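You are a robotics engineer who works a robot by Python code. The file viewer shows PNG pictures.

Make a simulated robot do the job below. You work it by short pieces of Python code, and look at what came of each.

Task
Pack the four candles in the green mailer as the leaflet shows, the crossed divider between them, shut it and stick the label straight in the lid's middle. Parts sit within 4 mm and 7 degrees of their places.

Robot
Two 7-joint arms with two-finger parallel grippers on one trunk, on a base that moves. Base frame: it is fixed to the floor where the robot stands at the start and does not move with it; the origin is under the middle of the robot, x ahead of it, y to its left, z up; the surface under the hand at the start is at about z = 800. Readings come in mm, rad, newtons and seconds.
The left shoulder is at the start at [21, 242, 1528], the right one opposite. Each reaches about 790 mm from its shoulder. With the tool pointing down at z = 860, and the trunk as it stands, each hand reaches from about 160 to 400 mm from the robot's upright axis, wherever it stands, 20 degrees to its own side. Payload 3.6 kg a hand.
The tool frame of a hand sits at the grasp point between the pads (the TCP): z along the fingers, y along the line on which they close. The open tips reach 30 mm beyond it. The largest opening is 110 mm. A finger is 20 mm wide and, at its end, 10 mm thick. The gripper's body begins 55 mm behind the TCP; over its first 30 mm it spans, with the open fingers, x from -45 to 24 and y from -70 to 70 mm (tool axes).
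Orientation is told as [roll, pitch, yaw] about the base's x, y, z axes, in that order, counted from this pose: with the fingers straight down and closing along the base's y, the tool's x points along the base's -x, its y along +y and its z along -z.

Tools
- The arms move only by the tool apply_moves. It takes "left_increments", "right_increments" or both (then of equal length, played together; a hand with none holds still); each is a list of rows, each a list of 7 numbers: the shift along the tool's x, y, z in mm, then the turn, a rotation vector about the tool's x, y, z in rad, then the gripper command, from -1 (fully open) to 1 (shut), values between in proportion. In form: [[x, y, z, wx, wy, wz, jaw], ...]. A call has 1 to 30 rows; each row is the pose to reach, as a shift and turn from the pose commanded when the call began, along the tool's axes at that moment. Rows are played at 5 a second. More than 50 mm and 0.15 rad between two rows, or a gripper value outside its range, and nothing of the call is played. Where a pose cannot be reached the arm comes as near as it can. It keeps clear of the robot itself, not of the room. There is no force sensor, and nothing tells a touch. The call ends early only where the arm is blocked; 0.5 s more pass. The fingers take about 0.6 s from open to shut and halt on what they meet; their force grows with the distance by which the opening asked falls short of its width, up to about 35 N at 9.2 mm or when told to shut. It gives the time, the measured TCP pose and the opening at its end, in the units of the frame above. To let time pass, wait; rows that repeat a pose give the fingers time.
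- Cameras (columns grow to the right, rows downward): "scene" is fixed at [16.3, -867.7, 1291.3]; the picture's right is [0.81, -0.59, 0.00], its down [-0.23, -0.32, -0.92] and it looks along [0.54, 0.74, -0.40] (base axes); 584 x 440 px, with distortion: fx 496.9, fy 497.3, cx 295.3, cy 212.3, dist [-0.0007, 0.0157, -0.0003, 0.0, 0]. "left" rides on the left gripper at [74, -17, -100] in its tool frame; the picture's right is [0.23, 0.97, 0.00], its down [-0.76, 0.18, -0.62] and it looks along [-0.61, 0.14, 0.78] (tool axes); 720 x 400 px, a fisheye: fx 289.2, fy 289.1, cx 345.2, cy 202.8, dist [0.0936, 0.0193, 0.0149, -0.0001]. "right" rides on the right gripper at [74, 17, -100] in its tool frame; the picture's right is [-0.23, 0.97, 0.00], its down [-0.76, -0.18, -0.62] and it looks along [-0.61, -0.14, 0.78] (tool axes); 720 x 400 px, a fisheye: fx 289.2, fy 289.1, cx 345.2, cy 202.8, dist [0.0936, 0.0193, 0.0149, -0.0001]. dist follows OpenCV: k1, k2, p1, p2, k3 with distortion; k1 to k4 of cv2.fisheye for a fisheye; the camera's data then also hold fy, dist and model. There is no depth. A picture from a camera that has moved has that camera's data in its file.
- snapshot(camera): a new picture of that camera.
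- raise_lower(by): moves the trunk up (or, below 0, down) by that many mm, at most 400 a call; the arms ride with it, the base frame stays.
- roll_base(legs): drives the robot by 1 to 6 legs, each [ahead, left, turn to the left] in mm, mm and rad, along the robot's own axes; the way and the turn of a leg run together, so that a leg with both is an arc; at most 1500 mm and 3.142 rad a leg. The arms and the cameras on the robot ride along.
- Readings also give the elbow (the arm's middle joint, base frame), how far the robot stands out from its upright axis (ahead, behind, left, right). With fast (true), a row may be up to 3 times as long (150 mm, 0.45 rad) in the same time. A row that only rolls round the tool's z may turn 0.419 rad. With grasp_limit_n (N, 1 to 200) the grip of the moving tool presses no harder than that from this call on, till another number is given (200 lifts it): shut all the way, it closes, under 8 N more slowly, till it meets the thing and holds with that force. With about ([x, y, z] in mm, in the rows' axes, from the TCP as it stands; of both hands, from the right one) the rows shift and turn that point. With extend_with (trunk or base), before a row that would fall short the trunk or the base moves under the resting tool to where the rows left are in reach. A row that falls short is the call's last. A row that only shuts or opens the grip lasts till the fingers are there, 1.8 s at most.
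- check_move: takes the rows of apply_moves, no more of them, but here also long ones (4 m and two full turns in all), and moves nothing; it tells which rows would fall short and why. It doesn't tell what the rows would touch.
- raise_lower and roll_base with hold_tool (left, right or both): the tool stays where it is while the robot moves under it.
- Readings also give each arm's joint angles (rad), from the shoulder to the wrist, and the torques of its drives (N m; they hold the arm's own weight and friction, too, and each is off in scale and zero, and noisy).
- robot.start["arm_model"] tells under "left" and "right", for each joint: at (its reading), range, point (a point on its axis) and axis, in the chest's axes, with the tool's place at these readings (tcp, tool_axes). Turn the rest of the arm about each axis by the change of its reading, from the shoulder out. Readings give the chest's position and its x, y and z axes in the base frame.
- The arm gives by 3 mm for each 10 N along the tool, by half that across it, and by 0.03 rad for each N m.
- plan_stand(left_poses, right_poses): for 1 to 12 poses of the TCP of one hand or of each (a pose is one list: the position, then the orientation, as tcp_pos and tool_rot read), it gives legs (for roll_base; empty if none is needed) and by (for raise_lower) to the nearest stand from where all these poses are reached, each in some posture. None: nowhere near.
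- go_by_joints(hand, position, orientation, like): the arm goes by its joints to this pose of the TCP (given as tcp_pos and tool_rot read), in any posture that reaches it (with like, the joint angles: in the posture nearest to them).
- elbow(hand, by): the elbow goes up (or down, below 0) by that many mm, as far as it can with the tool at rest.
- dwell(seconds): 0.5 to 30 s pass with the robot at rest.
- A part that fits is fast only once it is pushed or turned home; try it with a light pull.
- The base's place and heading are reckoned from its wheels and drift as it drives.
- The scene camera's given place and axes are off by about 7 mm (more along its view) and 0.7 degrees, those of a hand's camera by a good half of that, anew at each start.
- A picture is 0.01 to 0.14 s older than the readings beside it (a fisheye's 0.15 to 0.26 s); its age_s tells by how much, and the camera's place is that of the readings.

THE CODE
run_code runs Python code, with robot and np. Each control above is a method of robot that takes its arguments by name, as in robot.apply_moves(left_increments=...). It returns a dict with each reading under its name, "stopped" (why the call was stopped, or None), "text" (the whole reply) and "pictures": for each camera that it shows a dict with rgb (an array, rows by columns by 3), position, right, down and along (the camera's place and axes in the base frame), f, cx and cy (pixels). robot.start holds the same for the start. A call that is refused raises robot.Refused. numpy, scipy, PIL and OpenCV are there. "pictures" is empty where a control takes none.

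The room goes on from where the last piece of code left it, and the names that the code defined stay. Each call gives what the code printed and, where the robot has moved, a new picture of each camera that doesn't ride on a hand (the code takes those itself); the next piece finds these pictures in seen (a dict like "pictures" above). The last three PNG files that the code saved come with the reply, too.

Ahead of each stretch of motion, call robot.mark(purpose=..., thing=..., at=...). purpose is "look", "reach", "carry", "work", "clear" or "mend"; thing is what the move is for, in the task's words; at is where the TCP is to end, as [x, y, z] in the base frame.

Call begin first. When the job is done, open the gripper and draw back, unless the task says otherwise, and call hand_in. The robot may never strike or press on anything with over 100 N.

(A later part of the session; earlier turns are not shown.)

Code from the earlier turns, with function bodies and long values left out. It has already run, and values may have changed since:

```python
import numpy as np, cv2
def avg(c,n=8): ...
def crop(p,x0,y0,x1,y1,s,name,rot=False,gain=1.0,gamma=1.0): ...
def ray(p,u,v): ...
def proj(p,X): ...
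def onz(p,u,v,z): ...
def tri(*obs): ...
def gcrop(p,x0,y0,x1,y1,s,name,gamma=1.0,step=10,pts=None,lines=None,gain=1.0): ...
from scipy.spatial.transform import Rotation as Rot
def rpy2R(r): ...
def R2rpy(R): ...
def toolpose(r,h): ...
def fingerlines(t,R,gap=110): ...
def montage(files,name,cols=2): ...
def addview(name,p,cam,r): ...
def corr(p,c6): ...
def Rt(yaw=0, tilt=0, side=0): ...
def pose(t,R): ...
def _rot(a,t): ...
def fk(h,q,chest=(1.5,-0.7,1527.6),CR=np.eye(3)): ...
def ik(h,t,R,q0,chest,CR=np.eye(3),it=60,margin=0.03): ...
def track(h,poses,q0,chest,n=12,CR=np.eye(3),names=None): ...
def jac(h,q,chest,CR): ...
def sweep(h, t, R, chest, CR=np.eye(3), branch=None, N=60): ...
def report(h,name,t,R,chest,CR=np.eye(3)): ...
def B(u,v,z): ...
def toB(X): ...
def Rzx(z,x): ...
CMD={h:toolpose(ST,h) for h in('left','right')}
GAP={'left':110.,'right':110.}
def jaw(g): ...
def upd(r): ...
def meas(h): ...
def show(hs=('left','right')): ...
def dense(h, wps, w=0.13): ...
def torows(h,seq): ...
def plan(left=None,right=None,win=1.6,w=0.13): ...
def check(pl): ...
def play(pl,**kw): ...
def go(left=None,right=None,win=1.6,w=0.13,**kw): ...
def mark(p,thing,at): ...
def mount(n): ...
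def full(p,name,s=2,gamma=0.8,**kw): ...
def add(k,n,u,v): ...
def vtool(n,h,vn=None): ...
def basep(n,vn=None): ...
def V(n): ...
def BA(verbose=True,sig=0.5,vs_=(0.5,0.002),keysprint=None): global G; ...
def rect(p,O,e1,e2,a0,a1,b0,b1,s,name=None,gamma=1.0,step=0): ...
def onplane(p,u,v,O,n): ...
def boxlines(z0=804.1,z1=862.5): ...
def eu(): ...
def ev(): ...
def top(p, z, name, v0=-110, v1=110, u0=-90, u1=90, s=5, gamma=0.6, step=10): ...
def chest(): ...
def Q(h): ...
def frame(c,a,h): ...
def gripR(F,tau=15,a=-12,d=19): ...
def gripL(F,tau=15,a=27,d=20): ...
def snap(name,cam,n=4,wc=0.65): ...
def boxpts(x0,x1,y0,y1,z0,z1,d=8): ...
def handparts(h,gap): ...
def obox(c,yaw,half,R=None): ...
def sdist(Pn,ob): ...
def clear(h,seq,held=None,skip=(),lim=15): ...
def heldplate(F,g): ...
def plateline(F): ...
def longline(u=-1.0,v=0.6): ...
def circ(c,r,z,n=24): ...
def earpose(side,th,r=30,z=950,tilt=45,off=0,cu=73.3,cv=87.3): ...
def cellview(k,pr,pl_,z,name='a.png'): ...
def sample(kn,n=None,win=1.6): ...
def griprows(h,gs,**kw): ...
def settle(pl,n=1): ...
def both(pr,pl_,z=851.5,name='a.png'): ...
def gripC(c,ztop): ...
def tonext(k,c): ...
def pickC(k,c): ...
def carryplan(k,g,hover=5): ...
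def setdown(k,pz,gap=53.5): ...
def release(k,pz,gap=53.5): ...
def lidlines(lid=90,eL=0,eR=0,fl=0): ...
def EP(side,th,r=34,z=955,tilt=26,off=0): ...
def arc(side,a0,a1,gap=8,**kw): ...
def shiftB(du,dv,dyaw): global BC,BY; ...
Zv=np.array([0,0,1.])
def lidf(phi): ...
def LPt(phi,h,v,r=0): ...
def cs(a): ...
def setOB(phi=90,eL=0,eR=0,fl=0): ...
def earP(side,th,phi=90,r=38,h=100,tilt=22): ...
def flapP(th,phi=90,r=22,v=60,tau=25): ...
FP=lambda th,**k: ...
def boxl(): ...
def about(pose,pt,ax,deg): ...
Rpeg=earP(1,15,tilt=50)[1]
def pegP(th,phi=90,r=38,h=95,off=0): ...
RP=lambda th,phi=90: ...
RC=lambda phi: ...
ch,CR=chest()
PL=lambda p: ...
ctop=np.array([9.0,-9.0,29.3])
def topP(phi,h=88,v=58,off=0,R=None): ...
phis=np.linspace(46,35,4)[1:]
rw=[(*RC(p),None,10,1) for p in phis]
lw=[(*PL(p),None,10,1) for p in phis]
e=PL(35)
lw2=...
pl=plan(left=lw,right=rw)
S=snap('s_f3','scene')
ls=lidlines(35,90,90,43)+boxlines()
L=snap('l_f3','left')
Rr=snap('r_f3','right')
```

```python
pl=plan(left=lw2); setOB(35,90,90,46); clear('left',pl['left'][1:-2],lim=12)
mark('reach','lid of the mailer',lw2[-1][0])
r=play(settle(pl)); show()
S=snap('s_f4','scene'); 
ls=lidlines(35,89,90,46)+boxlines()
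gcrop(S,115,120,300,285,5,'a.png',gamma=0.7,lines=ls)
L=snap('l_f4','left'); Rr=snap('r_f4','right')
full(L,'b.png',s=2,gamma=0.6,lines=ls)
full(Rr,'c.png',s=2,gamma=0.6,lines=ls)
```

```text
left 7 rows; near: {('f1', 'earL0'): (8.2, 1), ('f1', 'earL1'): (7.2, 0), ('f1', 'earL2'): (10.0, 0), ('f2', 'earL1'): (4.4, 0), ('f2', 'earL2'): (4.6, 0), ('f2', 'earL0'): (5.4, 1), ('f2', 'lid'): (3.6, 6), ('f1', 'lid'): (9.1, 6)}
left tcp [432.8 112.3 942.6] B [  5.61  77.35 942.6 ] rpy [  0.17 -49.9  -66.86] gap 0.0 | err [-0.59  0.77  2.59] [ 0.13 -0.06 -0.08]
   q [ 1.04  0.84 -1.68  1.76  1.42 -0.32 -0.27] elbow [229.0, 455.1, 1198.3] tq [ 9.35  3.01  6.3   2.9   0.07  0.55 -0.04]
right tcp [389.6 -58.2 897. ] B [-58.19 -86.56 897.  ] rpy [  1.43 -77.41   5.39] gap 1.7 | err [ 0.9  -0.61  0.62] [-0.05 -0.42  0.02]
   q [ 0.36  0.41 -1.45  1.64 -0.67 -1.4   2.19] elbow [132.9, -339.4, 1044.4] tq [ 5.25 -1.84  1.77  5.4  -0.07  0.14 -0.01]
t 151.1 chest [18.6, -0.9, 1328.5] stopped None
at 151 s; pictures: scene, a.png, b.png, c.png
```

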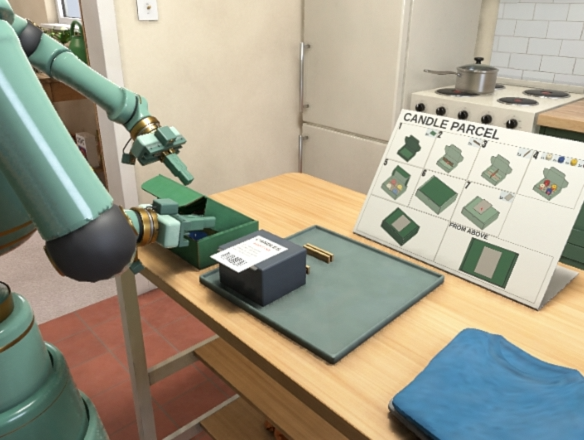

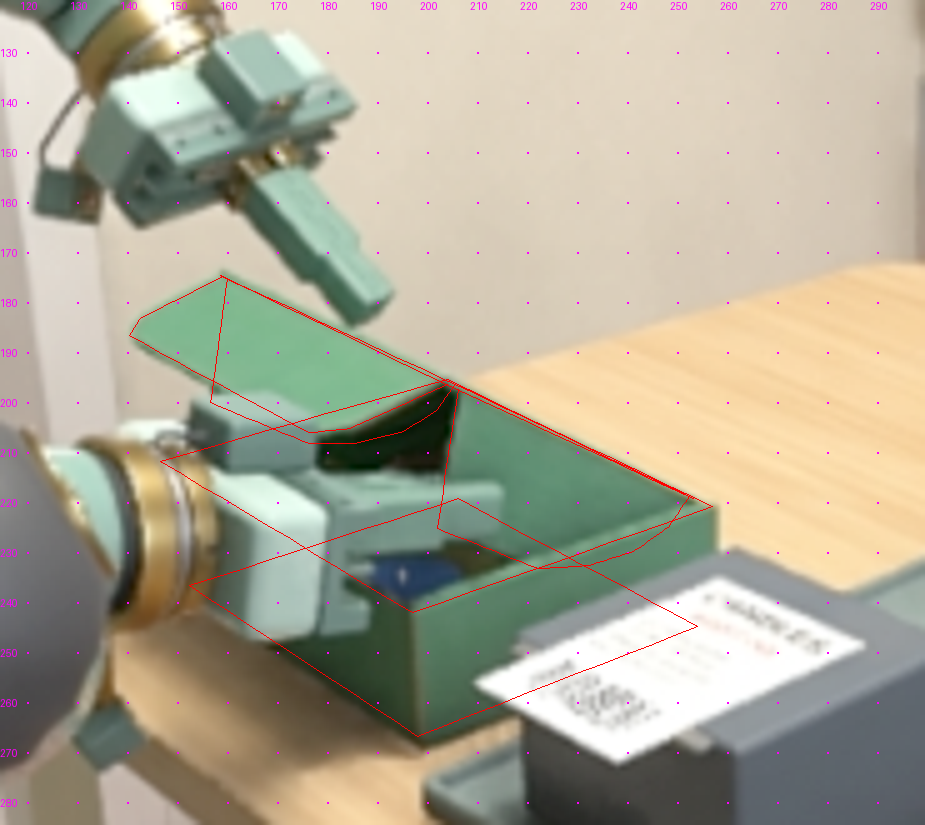

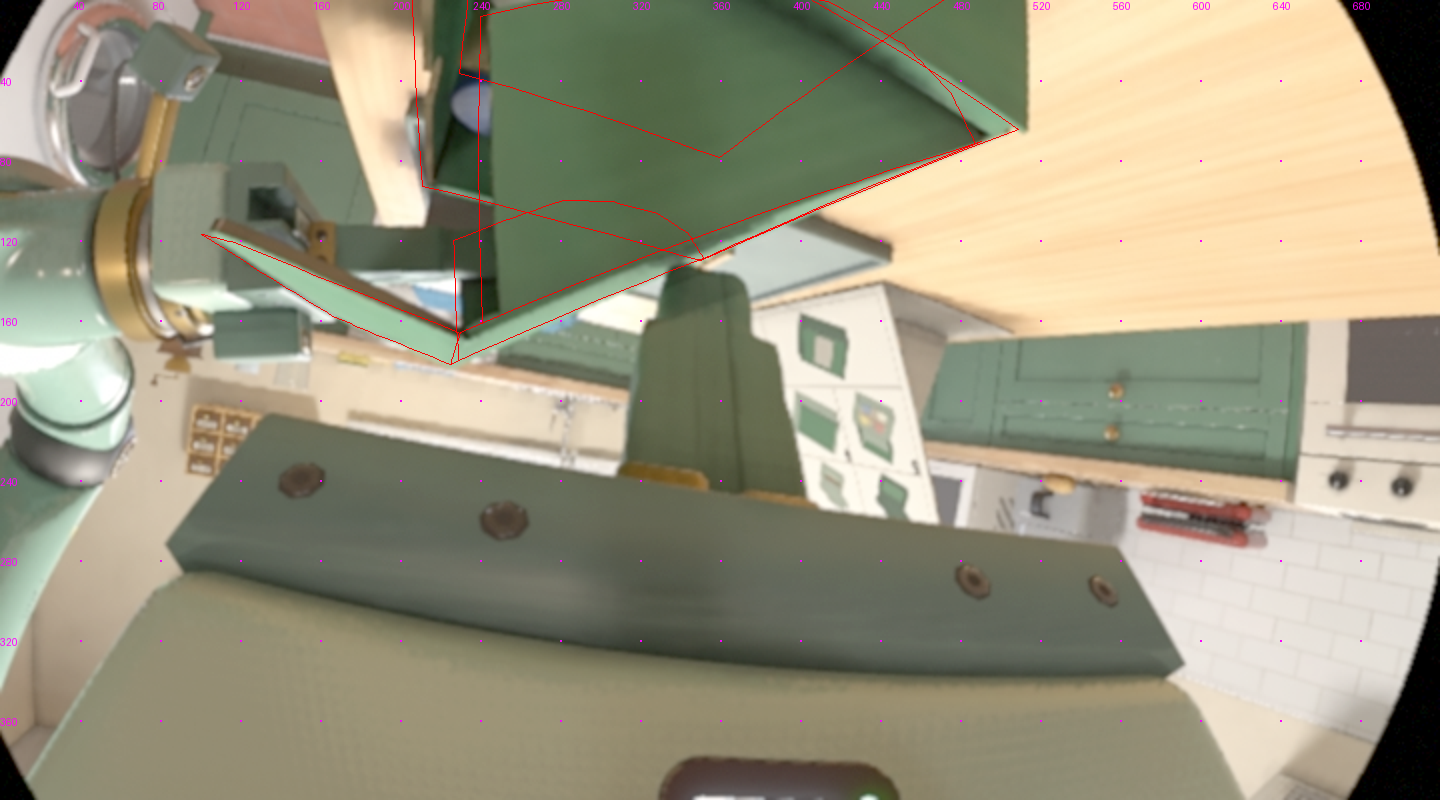

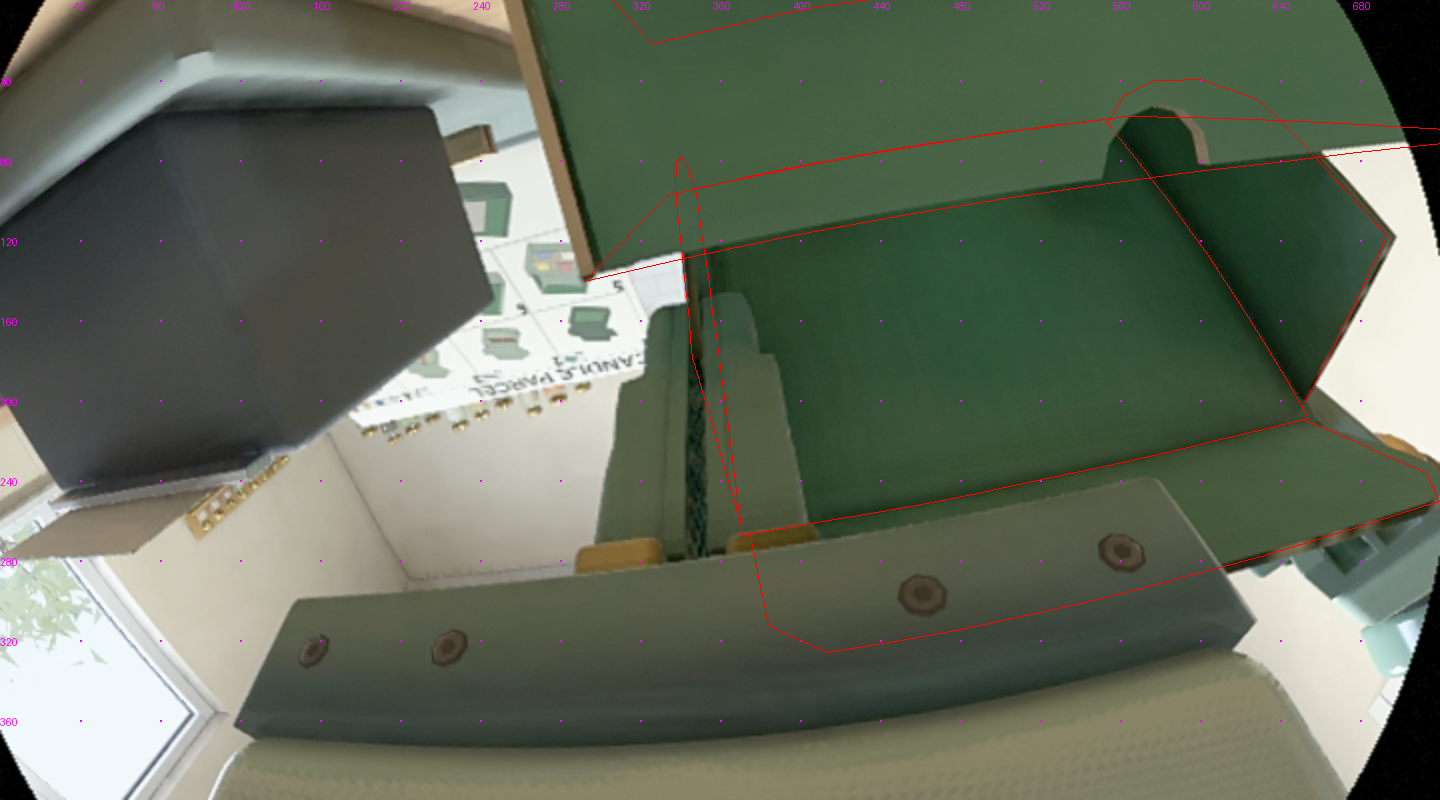

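```python
def RF(yaw,pitch,roll=0):
    cy,sy=cs(yaw); cp,sp=cs(pitch); f=cy*eu()+sy*ev()
    z=cp*f-sp*Zv; x=-sp*f-cp*Zv
    return Rzx(z,x)@Rot.from_euler('z',roll,degrees=True).as_matrix()
def tipP(u,v,z,R): return B(u,v,z)-30*R[:,2],R
RAD=2.5
CORN=np.array([[sx*(10-RAD),sy*(10-RAD),30-RAD] for sx in(1,-1) for sy in(1,-1)])
Rfl=RF(25,25)
def flP(th,phi,r=32,v=-5,off=0,R=None):
    R=Rfl if R is None else R
    H,d,n=lidf(phi); c,s=cs(th); e=c*d+s*n; inn=-s*d+c*n
    W=CORN@R.T; c0=W[np.argmax(W@(-Zv+0.3*eu()))]   # reference corner: the low, leading one
    sup=max(W@inn)+RAD
    X_=H+142*d+r*e+v*ev()-inn*(1.6+off)
    t=X_-c0; t=t+inn*((X_-t)@inn-sup)
    return t,R
print(toB(CMD['right'][0]+30*CMD['right'][1][:,2]))
t0,R0_=CMD['right']
wpR=[(t0-36*R0_[:,2],R0_,14,14,1),(*tipP(-80,-108,918,RF(10,17)),0,22,1),(*tipP(-80,-102,960,RF(19,22)),0,25,1),(*tipP(-79,-40,958,RF(24,25)),0,32,1),(*flP(46,29,off=12),0,25,1)]
GAP['right']=14
pl=plan(right=wpR); GAP['right']=0
check(pl); setOB(35,88,88,46); clear('right',pl['right'][2:-3],lim=15); setOB(29,88,88,46); clear('right',pl['right'][-5:],lim=15)
for s in pl['right']: print(toB(s[0]+30*s[1][:,2]),s[2])
track('right',[w[:2] for w in wpR]+[flP(75,29),flP(103,29),flP(103,18.5)],Q('right'),ch,CR=CR)
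for th,phi in((46,29),(60,29),(80,29),(103,29),(103,22),(103,18.5)):
    setOB(phi,88,88,th); print(th,phi,toB(flP(th,phi)[0]+30*Rfl[:,2]),end=' '); clear('right',[(*flP(th,phi),0)],lim=15)
```

```text
[-29.78 -85.94 889.63]
12 rows: every row is in reach
right 7 rows; near: {('f1', 'earR1'): (9.4, 0), ('f1', 'earR2'): (9.7, 0), ('f2', 'earR1'): (6.2, 0), ('f2', 'earR2'): (5.3, 0), ('f1', 'flap'): (10.3, 6), ('f2', 'flap'): (9.5, 6)}
right 5 rows; near: {('f1', 'flap'): (11.9, 4), ('f2', 'flap'): (10.7, 4)}
[-33.82 -85.93 890.56] 14.0
[-44.81 -85.89 893.1 ] 14.0
[-57.61 -86.28 896.38] 14.0
[-68.29 -92.04 903.26] 10.065031107242856
[ -76.21 -102.34  914.89] 0.0
[ -79.74 -105.62  932.57] 0.0
[-79.86 -99.24 951.89] 0.0
[-79.58 -77.74 959.1 ] 0.0
[-79.53 -47.65 957.32] 0.0
[-81.22 -22.1  951.93] 0.0
[-83.58  -2.94 945.5 ] 0.0
[-84.45   4.09 943.12] 0.0
0 [353.87 -61.78 904.48] q [ 0.3   0.45 -1.46  1.74 -0.69 -1.46  2.18] err 0.0 elbow [ 114. -351. 1043.]
1 [343.16 -90.57 926.77] q [ 0.39  0.67 -1.54  1.97 -0.63 -1.3   2.07] err 0.0 elbow [ 127. -413. 1080.]
2 [344.86 -88.42 971.24] q [ 0.54  0.8  -1.58  2.18 -0.41 -1.19  1.85] err 0.0 elbow [ 150. -444. 1115.]
3 [339.94 -28.57 970.68] q [ 0.58  0.64 -1.6   2.14 -0.25 -1.23  1.72] err 0.1 elbow [ 174. -403. 1095.]
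4 [329.37  14.12 955.8 ] q [ 0.55  0.5  -1.61  2.04 -0.26 -1.26  1.71] err 0.0 elbow [ 176. -364. 1073.]
5 [339.43  15.36 929.59] q [ 0.56  0.48 -1.63  1.93 -0.33 -1.18  1.76] err 0.0 elbow [ 178. -358. 1072.]
6 [350.06  16.67 920.62] q [ 0.57  0.46 -1.63  1.88 -0.34 -1.14  1.78] err 0.0 elbow [ 182. -354. 1072.]
7 [342.57  15.75 894.94] q [ 0.54  0.45 -1.65  1.8  -0.43 -1.1   1.84] err 0.0 elbow [ 174. -350. 1066.]
46 29 [-80.94   4.09 931.65] right 1 rows; near: {('f1', 'flap'): (-0.1, 0), ('f2', 'flap'): (-1.3, 0)}
60 29 [-78.68   4.09 924.12] right 1 rows; near: {('f1', 'flap'): (0.7, 0), ('f2', 'flap'): (-1.5, 0)}
80 29 [-72.46   4.09 914.8 ] right 1 rows; near: {('f1', 'flap'): (2.0, 0), ('f2', 'flap'): (-1.3, 0), ('f2', 'lid'): (14.1, 0)}
103 29 [-63.61   4.09 907.94] right 1 rows; near: {('f1', 'flap'): (3.0, 0), ('f2', 'flap'): (-1.1, 0), ('f2', 'lid'): (13.2, 0)}
103 22 [-69.16   4.09 891.03] right 1 rows; near: {('f1', 'flap'): (2.8, 0), ('f2', 'flap'): (-1.3, 0), ('f2', 'lid'): (13.5, 0)}
103 18.5 [-71.15   4.09 882.26] right 1 rows; near: {('f1', 'front'): (10.2, 0), ('f1', 'flap'): (2.8, 0), ('f2', 'front'): (10.2, 0), ('f2', 'flap'): (-1.4, 0), ('f2', 'lid'): (13.7, 0)}
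at 151 s; pictures: scene
```

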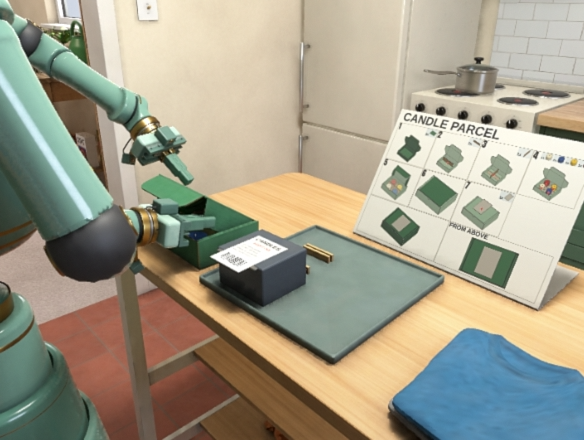

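```python
Rfl=RF(28,8,-90); print(Rfl)
wpR=[(t0-36*R0_[:,2],R0_,14,14,1),(*tipP(-80,-112,918,RF(8,13,-15)),0,22,1),(*tipP(-80,-106,962,RF(16,12,-38)),0,25,1),(*tipP(-79,-45,960,RF(24,10,-70)),0,32,1),(*flP(46,29,off=12),0,25,1)]
GAP['right']=14
pl=plan(right=wpR,w=0.14); GAP['right']=0
check(pl); setOB(35,88,88,46); clear('right',pl['right'][2:-3],lim=25); setOB(29,88,88,46); clear('right',pl['right'][-5:],lim=25)
for s in pl['right']: print(toB(s[0]+30*s[1][:,2]),s[2])
track('right',[w[:2] for w in wpR]+[flP(75,29),flP(103,29),flP(103,18.5)],Q('right'),ch,CR=CR)
for th,phi in((46,29),(60,29),(80,29),(103,29),(103,22),(103,18.5)):
    setOB(phi,88,88,th); print(th,phi,toB(flP(th,phi)[0]+30*Rfl[:,2]),end=' '); clear('right',[(*flP(th,phi),0)],lim=25)
p2={'right':pl['right']+[(*flP(th,phi),0) for th,phi in((46,29),(60,29),(80,29),(103,29),(103,22),(103,18.5))]+[(flP(103,18.5)[0]-25*Rfl[:,2],Rfl,0)]}
check(p2)
```

```text
[[ 0.57 -0.11  0.81]
 [-0.82 -0.08  0.57]
 [-0.   -0.99 -0.14]]
17 rows: every row is in reach
right 12 rows; near: {('f1', 'flap'): (6.2, 11), ('f1', 'earR0'): (22.5, 0), ('f1', 'earR1'): (10.0, 0), ('f1', 'earR2'): (10.1, 0), ('f2', 'wallR'): (23.9, 0), ('f2', 'flap'): (15.0, 11), ('f2', 'earR0'): (21.8, 0), ('f2', 'earR1'): (7.2, 0), ('f2', 'earR2'): (6.4, 0)}
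right 5 rows; near: {('f1', 'flap'): (10.9, 4), ('f2', 'flap'): (20.0, 4)}
[-34.08 -85.93 890.62] 14.0
[-45.67 -85.89 893.3 ] 14.0
[-58.67 -86.45 896.7 ] 14.0
[-68.16 -92.27 902.74] 14.0
[ -74.61 -102.83  911.03] 4.898279260829494
[ -79.01 -109.85  920.92] 0.0
[ -79.89 -109.9   933.64] 0.0
[ -79.89 -108.07  947.  ] 0.0
[ -79.9  -104.37  958.15] 0.0
[-79.7  -93.97 961.78] 0.0
[-79.43 -80.03 961.42] 0.0
[-79.21 -66.07 960.95] 0.0
[-79.17 -51.95 960.16] 0.0
[-80.48 -36.   957.  ] 0.0
[-83.19 -18.14 951.43] 0.0
[-85.68  -2.52 946.36] 0.0
[-86.62   3.27 944.46] 0.0
0 [353.87 -61.78 904.48] q [ 0.3   0.45 -1.46  1.74 -0.69 -1.46  2.18] err 0.0 elbow [ 114. -351. 1043.]
1 [342.85 -93.72 924.75] q [ 0.41  0.65 -1.6   1.92 -0.69 -1.39  1.93] err 0.1 elbow [ 131. -407. 1078.]
2 [343.34 -91.66 968.24] q [ 0.59  0.75 -1.74  2.08 -0.65 -1.34  1.5 ] err 0.0 elbow [ 161. -434. 1112.]
3 [338.54 -34.75 965.21] q [ 0.74  0.61 -1.91  2.   -0.64 -1.35  1.  ] err 0.0 elbow [ 204. -397. 1111.]
4 [326.04  10.4  948.64] q [ 0.78  0.45 -2.01  1.87 -0.65 -1.4   0.73] err 0.1 elbow [ 223. -354. 1100.]
5 [336.1   11.65 922.43] q [ 0.76  0.42 -2.02  1.75 -0.7  -1.37  0.81] err 0.0 elbow [ 222. -344. 1094.]
6 [348.42  13.17 912.97] q [ 0.77  0.4  -2.02  1.69 -0.71 -1.34  0.84] err 0.0 elbow [ 225. -337. 1094.]
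7 [343.2   12.52 887.39] q [ 0.73  0.36 -2.03  1.58 -0.76 -1.34  0.91] err 0.0 elbow [ 217. -328. 1084.]
46 29 [-83.11   3.27 932.99] right 1 rows; near: {('f1', 'flap'): (-1.1, 0), ('f2', 'flap'): (8.0, 0)}
60 29 [-80.85   3.27 925.46] right 1 rows; near: {('f1', 'flap'): (-1.5, 0), ('f1', 'lid'): (24.9, 0), ('f2', 'flap'): (6.4, 0), ('f2', 'lid'): (23.9, 0)}
80 29 [-74.63   3.27 916.13] right 1 rows; near: {('f1', 'flap'): (-1.6, 0), ('f1', 'lid'): (22.9, 0), ('f2', 'flap'): (3.6, 0), ('f2', 'lid'): (17.5, 0)}
103 29 [-64.07   3.27 908.79] right 1 rows; near: {('f1', 'flap'): (-1.2, 0), ('f1', 'lid'): (22.2, 0), ('f2', 'flap'): (0.3, 0), ('f2', 'lid'): (13.0, 0)}
103 22 [-67.83   3.27 891.81] right 1 rows; near: {('f1', 'front'): (18.9, 0), ('f1', 'flap'): (-1.0, 0), ('f1', 'lid'): (22.3, 0), ('f2', 'flap'): (-0.6, 0), ('f2', 'lid'): (12.7, 0)}
103 18.5 [-69.33   3.27 883.22] right 1 rows; near: {('f1', 'front'): (10.3, 0), ('f1', 'short'): (23.4, 0), ('f1', 'flap'): (-0.7, 0), ('f1', 'lid'): (22.5, 0), ('f2', 'front'): (20.2, 0), ('f2', 'flap'): (-0.9, 0), ('f2', 'lid'): (12.7, 0)}
24 rows: every row is in reach
at 151 s; pictures: scene
```

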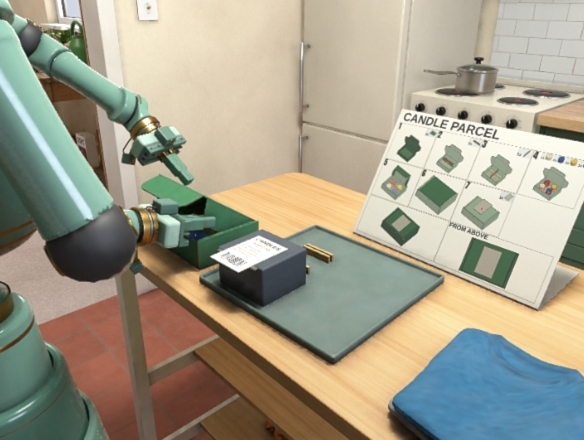

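```python
mark('clear','side flap of the mailer',wpR[0][0])
lt=topP(35,off=-1.5)
r=play({'left':[(*lt,0),(*lt,0)],'right':[(t0,R0_,0),(t0,R0_,14)]}); show()
wpR[-1]=(*flP(46,29,r=35,off=10),0,25,1)
pl=plan(right=wpR,left=[(None,None,None,10,5)]+[(*topP(p,off=-1.5),None,2.2) for p in(33,31,29)],w=0.14)
mark('reach','front flap of the mailer',wpR[-1][0])
r=play(settle(pl)); show()
S=snap('s_f5','scene'); 
ls=lidlines(29,88,88,46)+boxlines()
gcrop(S,115,120,300,285,5,'a.png',gamma=0.7,lines=ls)
L=snap('l_f5','left'); Rr=snap('r_f5','right')
full(L,'b.png',s=2,gamma=0.6,lines=ls)
full(Rr,'c.png',s=2,gamma=0.6,lines=ls)
```

```text
left tcp [431.7 111.7 941.4] B [  4.44  76.89 941.4 ] rpy [  0.23 -50.08 -66.75] gap 0.0 | err [-0.83  0.27  2.62] [-0.01 -0.17  0.08]
   q [ 1.04  0.84 -1.68  1.76  1.41 -0.32 -0.26] elbow [227.6, 457.1, 1197.2] tq [ 8.28  2.19  5.22  2.78  0.04  0.23 -0.05]
right tcp [388.9 -57.2 895.8] B [-58.77 -85.48 895.8 ] rpy [  2.86 -77.18   3.78] gap 13.6 | err [ 0.2   0.39 -0.58] [ 0.25 -0.17 -0.19]
   q [ 0.36  0.41 -1.45  1.64 -0.67 -1.4   2.2 ] elbow [132.1, -338.5, 1046.0] tq [ 8.16 -0.9   3.26  6.28 -0.78 -0.46 -0.1 ]
t 151.8 chest [18.7, -0.8, 1328.4] stopped None
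left tcp [427.4 110.8 934.4] B [  0.06  76.53 934.4 ] rpy [  0.11 -50.08 -66.75] gap 0.0 | err [-0.28 -0.03  3.42] [-0.04 -0.1  -0.01]
   q [ 1.02  0.84 -1.68  1.76  1.39 -0.3  -0.26] elbow [226.0, 454.9, 1195.3] tq [ 8.54  2.02  5.65  2.27 -0.08  0.16  0.02]
right tcp [323.6   8.9 946.8] B [-115.46  -11.86  946.8 ] rpy [-81.93   0.4  125.08] gap 0.0 | err [-0.18 -1.22  0.95] [-0.37 -0.18  0.03]
   q [ 0.76  0.45 -2.01  1.87 -0.66 -1.41  0.73] elbow [221.6, -354.3, 1096.9] tq [ 7.97 -0.42  4.33  5.74 -0.77 -0.71 -0.12]
t 155.6 chest [18.4, 0.3, 1326.8] stopped None
at 156 s; pictures: scene, a.png, b.png, c.png
```

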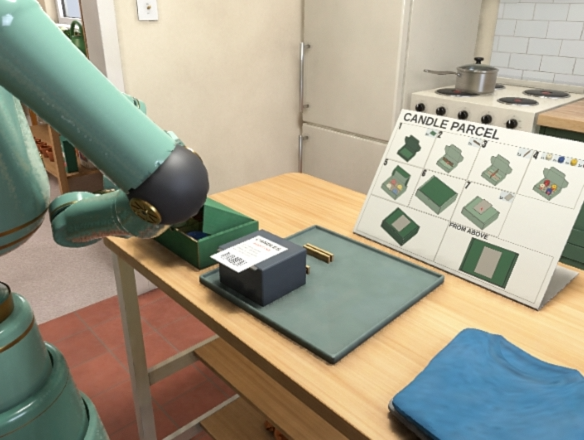

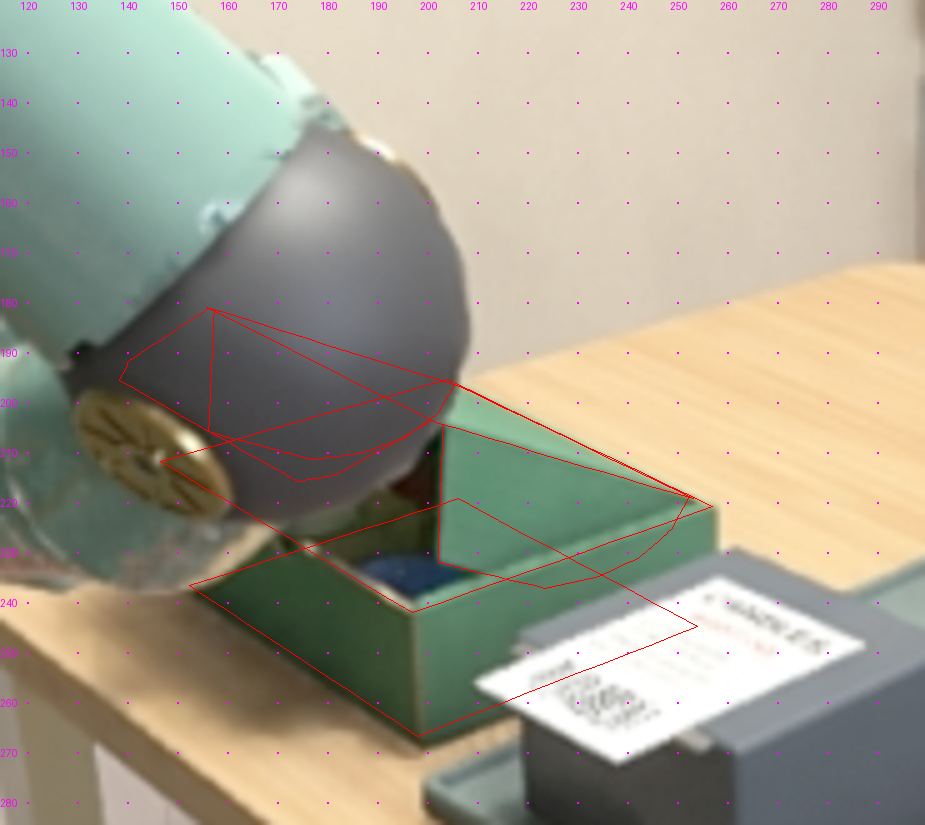

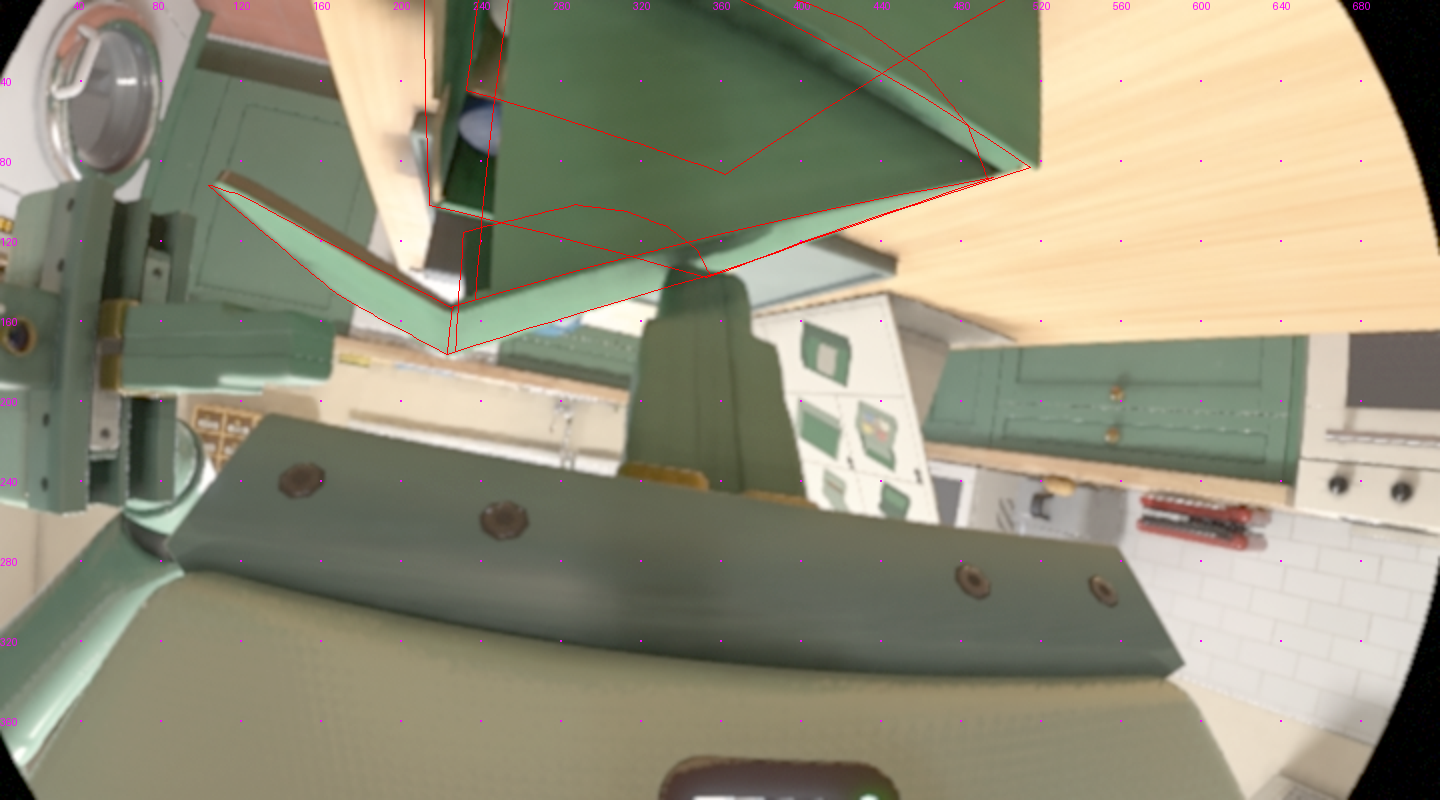

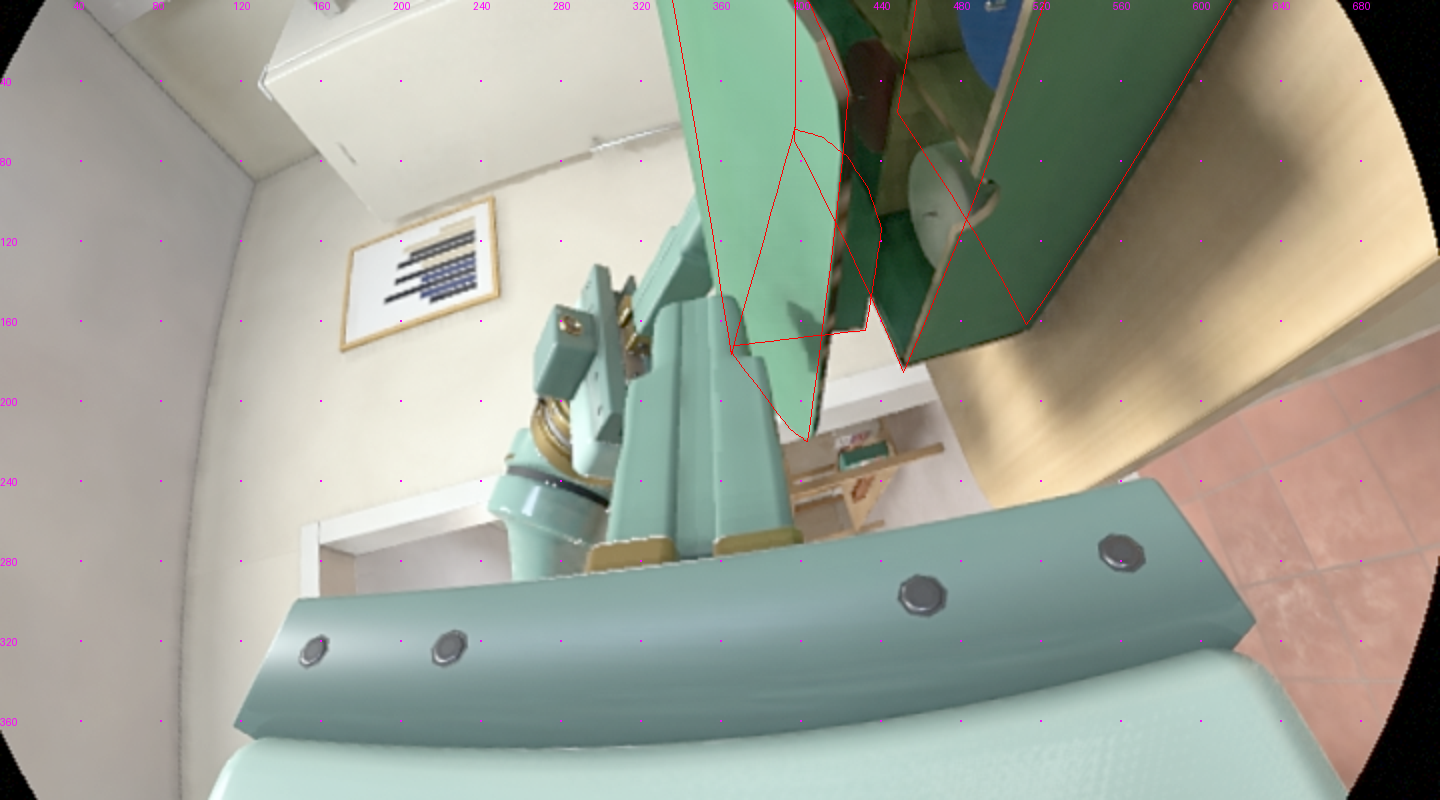

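```python
ths=np.linspace(46,103,9); phs=np.linspace(29,26,9)
rw=[(*flP(46,29,r=35,off=1),0,5,1.5)]+[(*flP(a,b,r=35),0,5,1) for a,b in zip(ths[1:],phs[1:])]
lw=[(None,None,None,5,1.5)]+[(*topP(b,off=-1.5),None,5,1) for b in phs[1:]]
pl=plan(left=lw,right=rw)
mark('work','front flap of the mailer',rw[-1][0])
r=play(settle(pl)); show()
S=snap('s_f6','scene'); 
ls=lidlines(26,88,88,103)+boxlines()
gcrop(S,115,120,300,285,5,'a.png',gamma=0.7,lines=ls)
L=snap('l_f6','left'); Rr=snap('r_f6','right')
full(L,'b.png',s=2,gamma=0.6,lines=ls)
full(Rr,'c.png',s=2,gamma=0.6,lines=ls)
```

```text
left tcp [426.3 111.  928.3] B [ -1.    76.86 928.3 ] rpy [  0.11 -49.79 -66.81] gap 0.0 | err [0.74 0.44 1.41] [ 0.22  0.02 -0.07]
   q [ 1.01  0.84 -1.68  1.75  1.38 -0.3  -0.26] elbow [224.2, 456.6, 1192.1] tq [10.53  2.46  6.48  2.85  0.09  0.67 -0.04]
right tcp [345.3  10.5 904.2] B [-93.73 -12.94 904.2 ] rpy [-82.1    0.   124.85] gap 0.0 | err [-0.6  -2.36  1.38] [ 0.06 -0.09 -0.2 ]
   q [ 0.75  0.39 -2.02  1.66 -0.73 -1.34  0.86] elbow [221.5, -334.2, 1089.6] tq [ 8.65 -0.2   4.    4.57 -0.5  -0.45 -0.05]
t 158.3 chest [18.1, -0.5, 1326.4] stopped None
at 158 s; pictures: scene, a.png, b.png, c.png
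```

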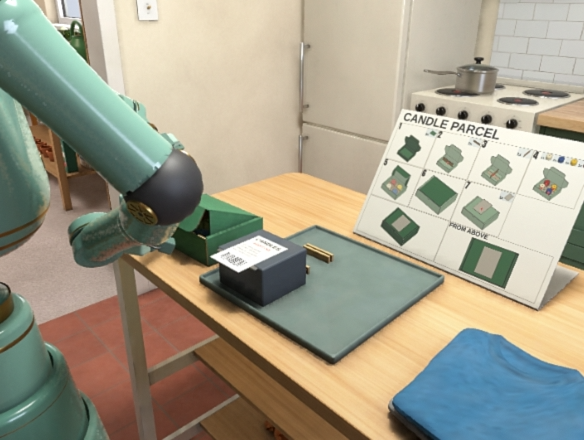

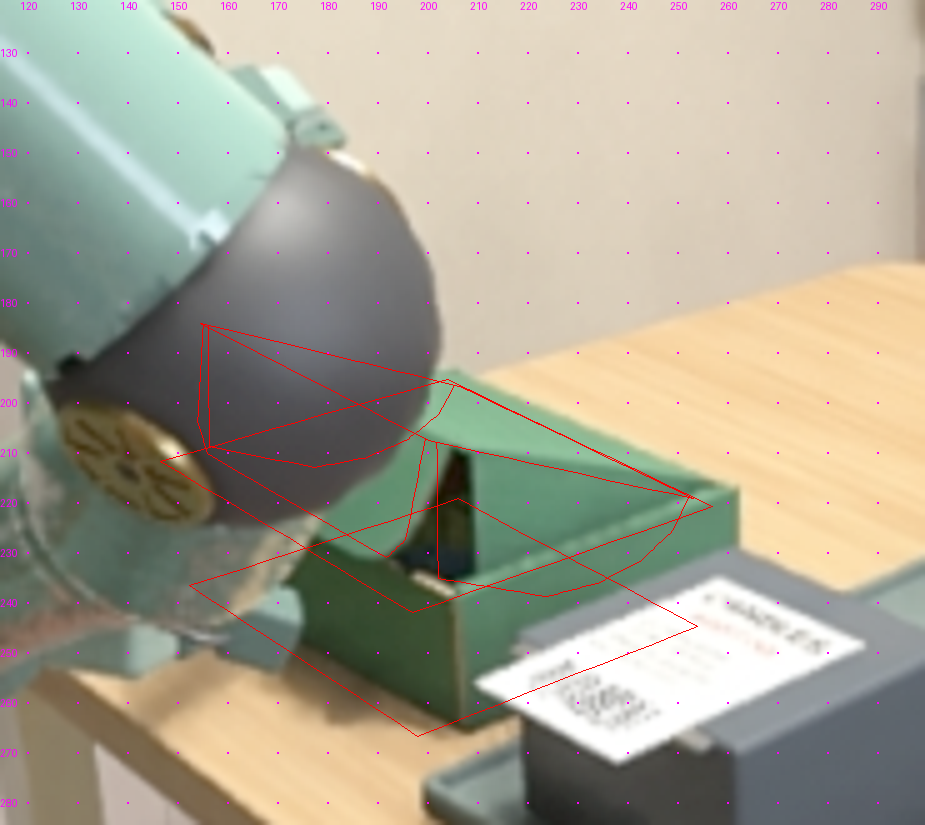

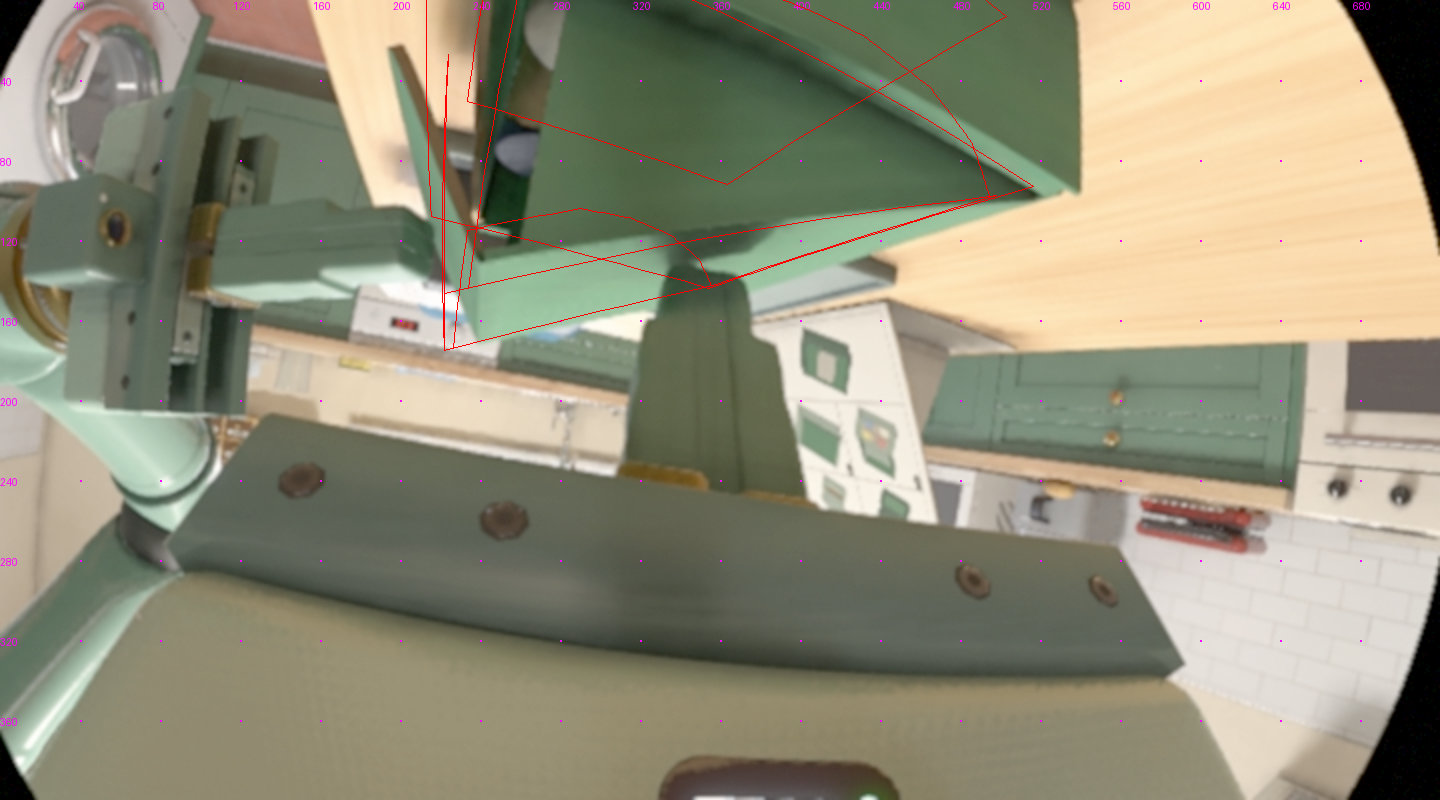

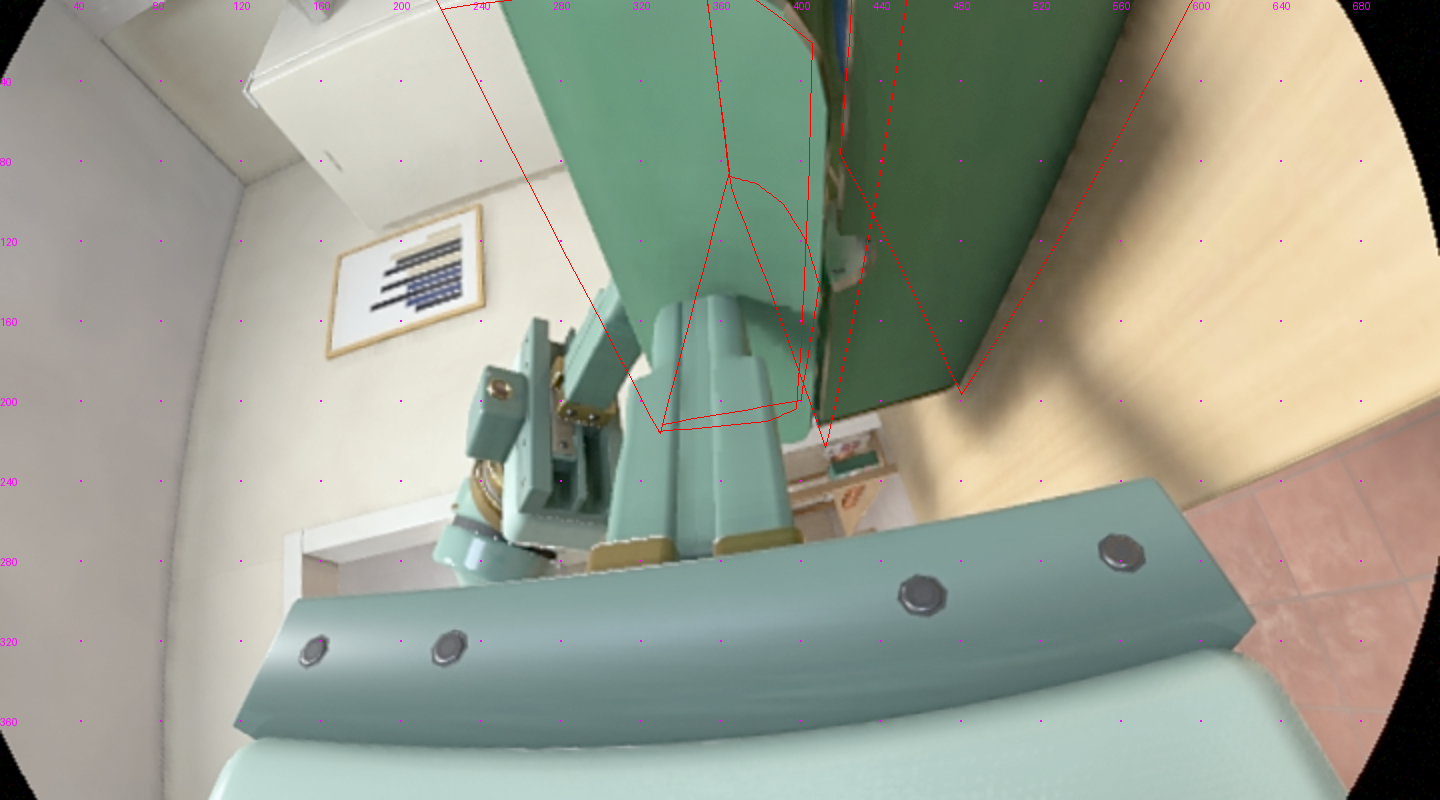

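```python
gcrop(S,160,180,280,280,9,'a.png',gamma=0.7,step=5)
gcrop(L,180,0,300,190,6,'t/a.bmp',gamma=0.6); gcrop(L,470,0,560,130,6,'t/b.bmp',gamma=0.6); montage(['t/a.bmp','t/b.bmp'],'b.png')
gcrop(Rr,370,0,580,240,5,'c.png',gamma=0.6)
```

```text
at 158 s; pictures: a.png, b.png, c.png
```

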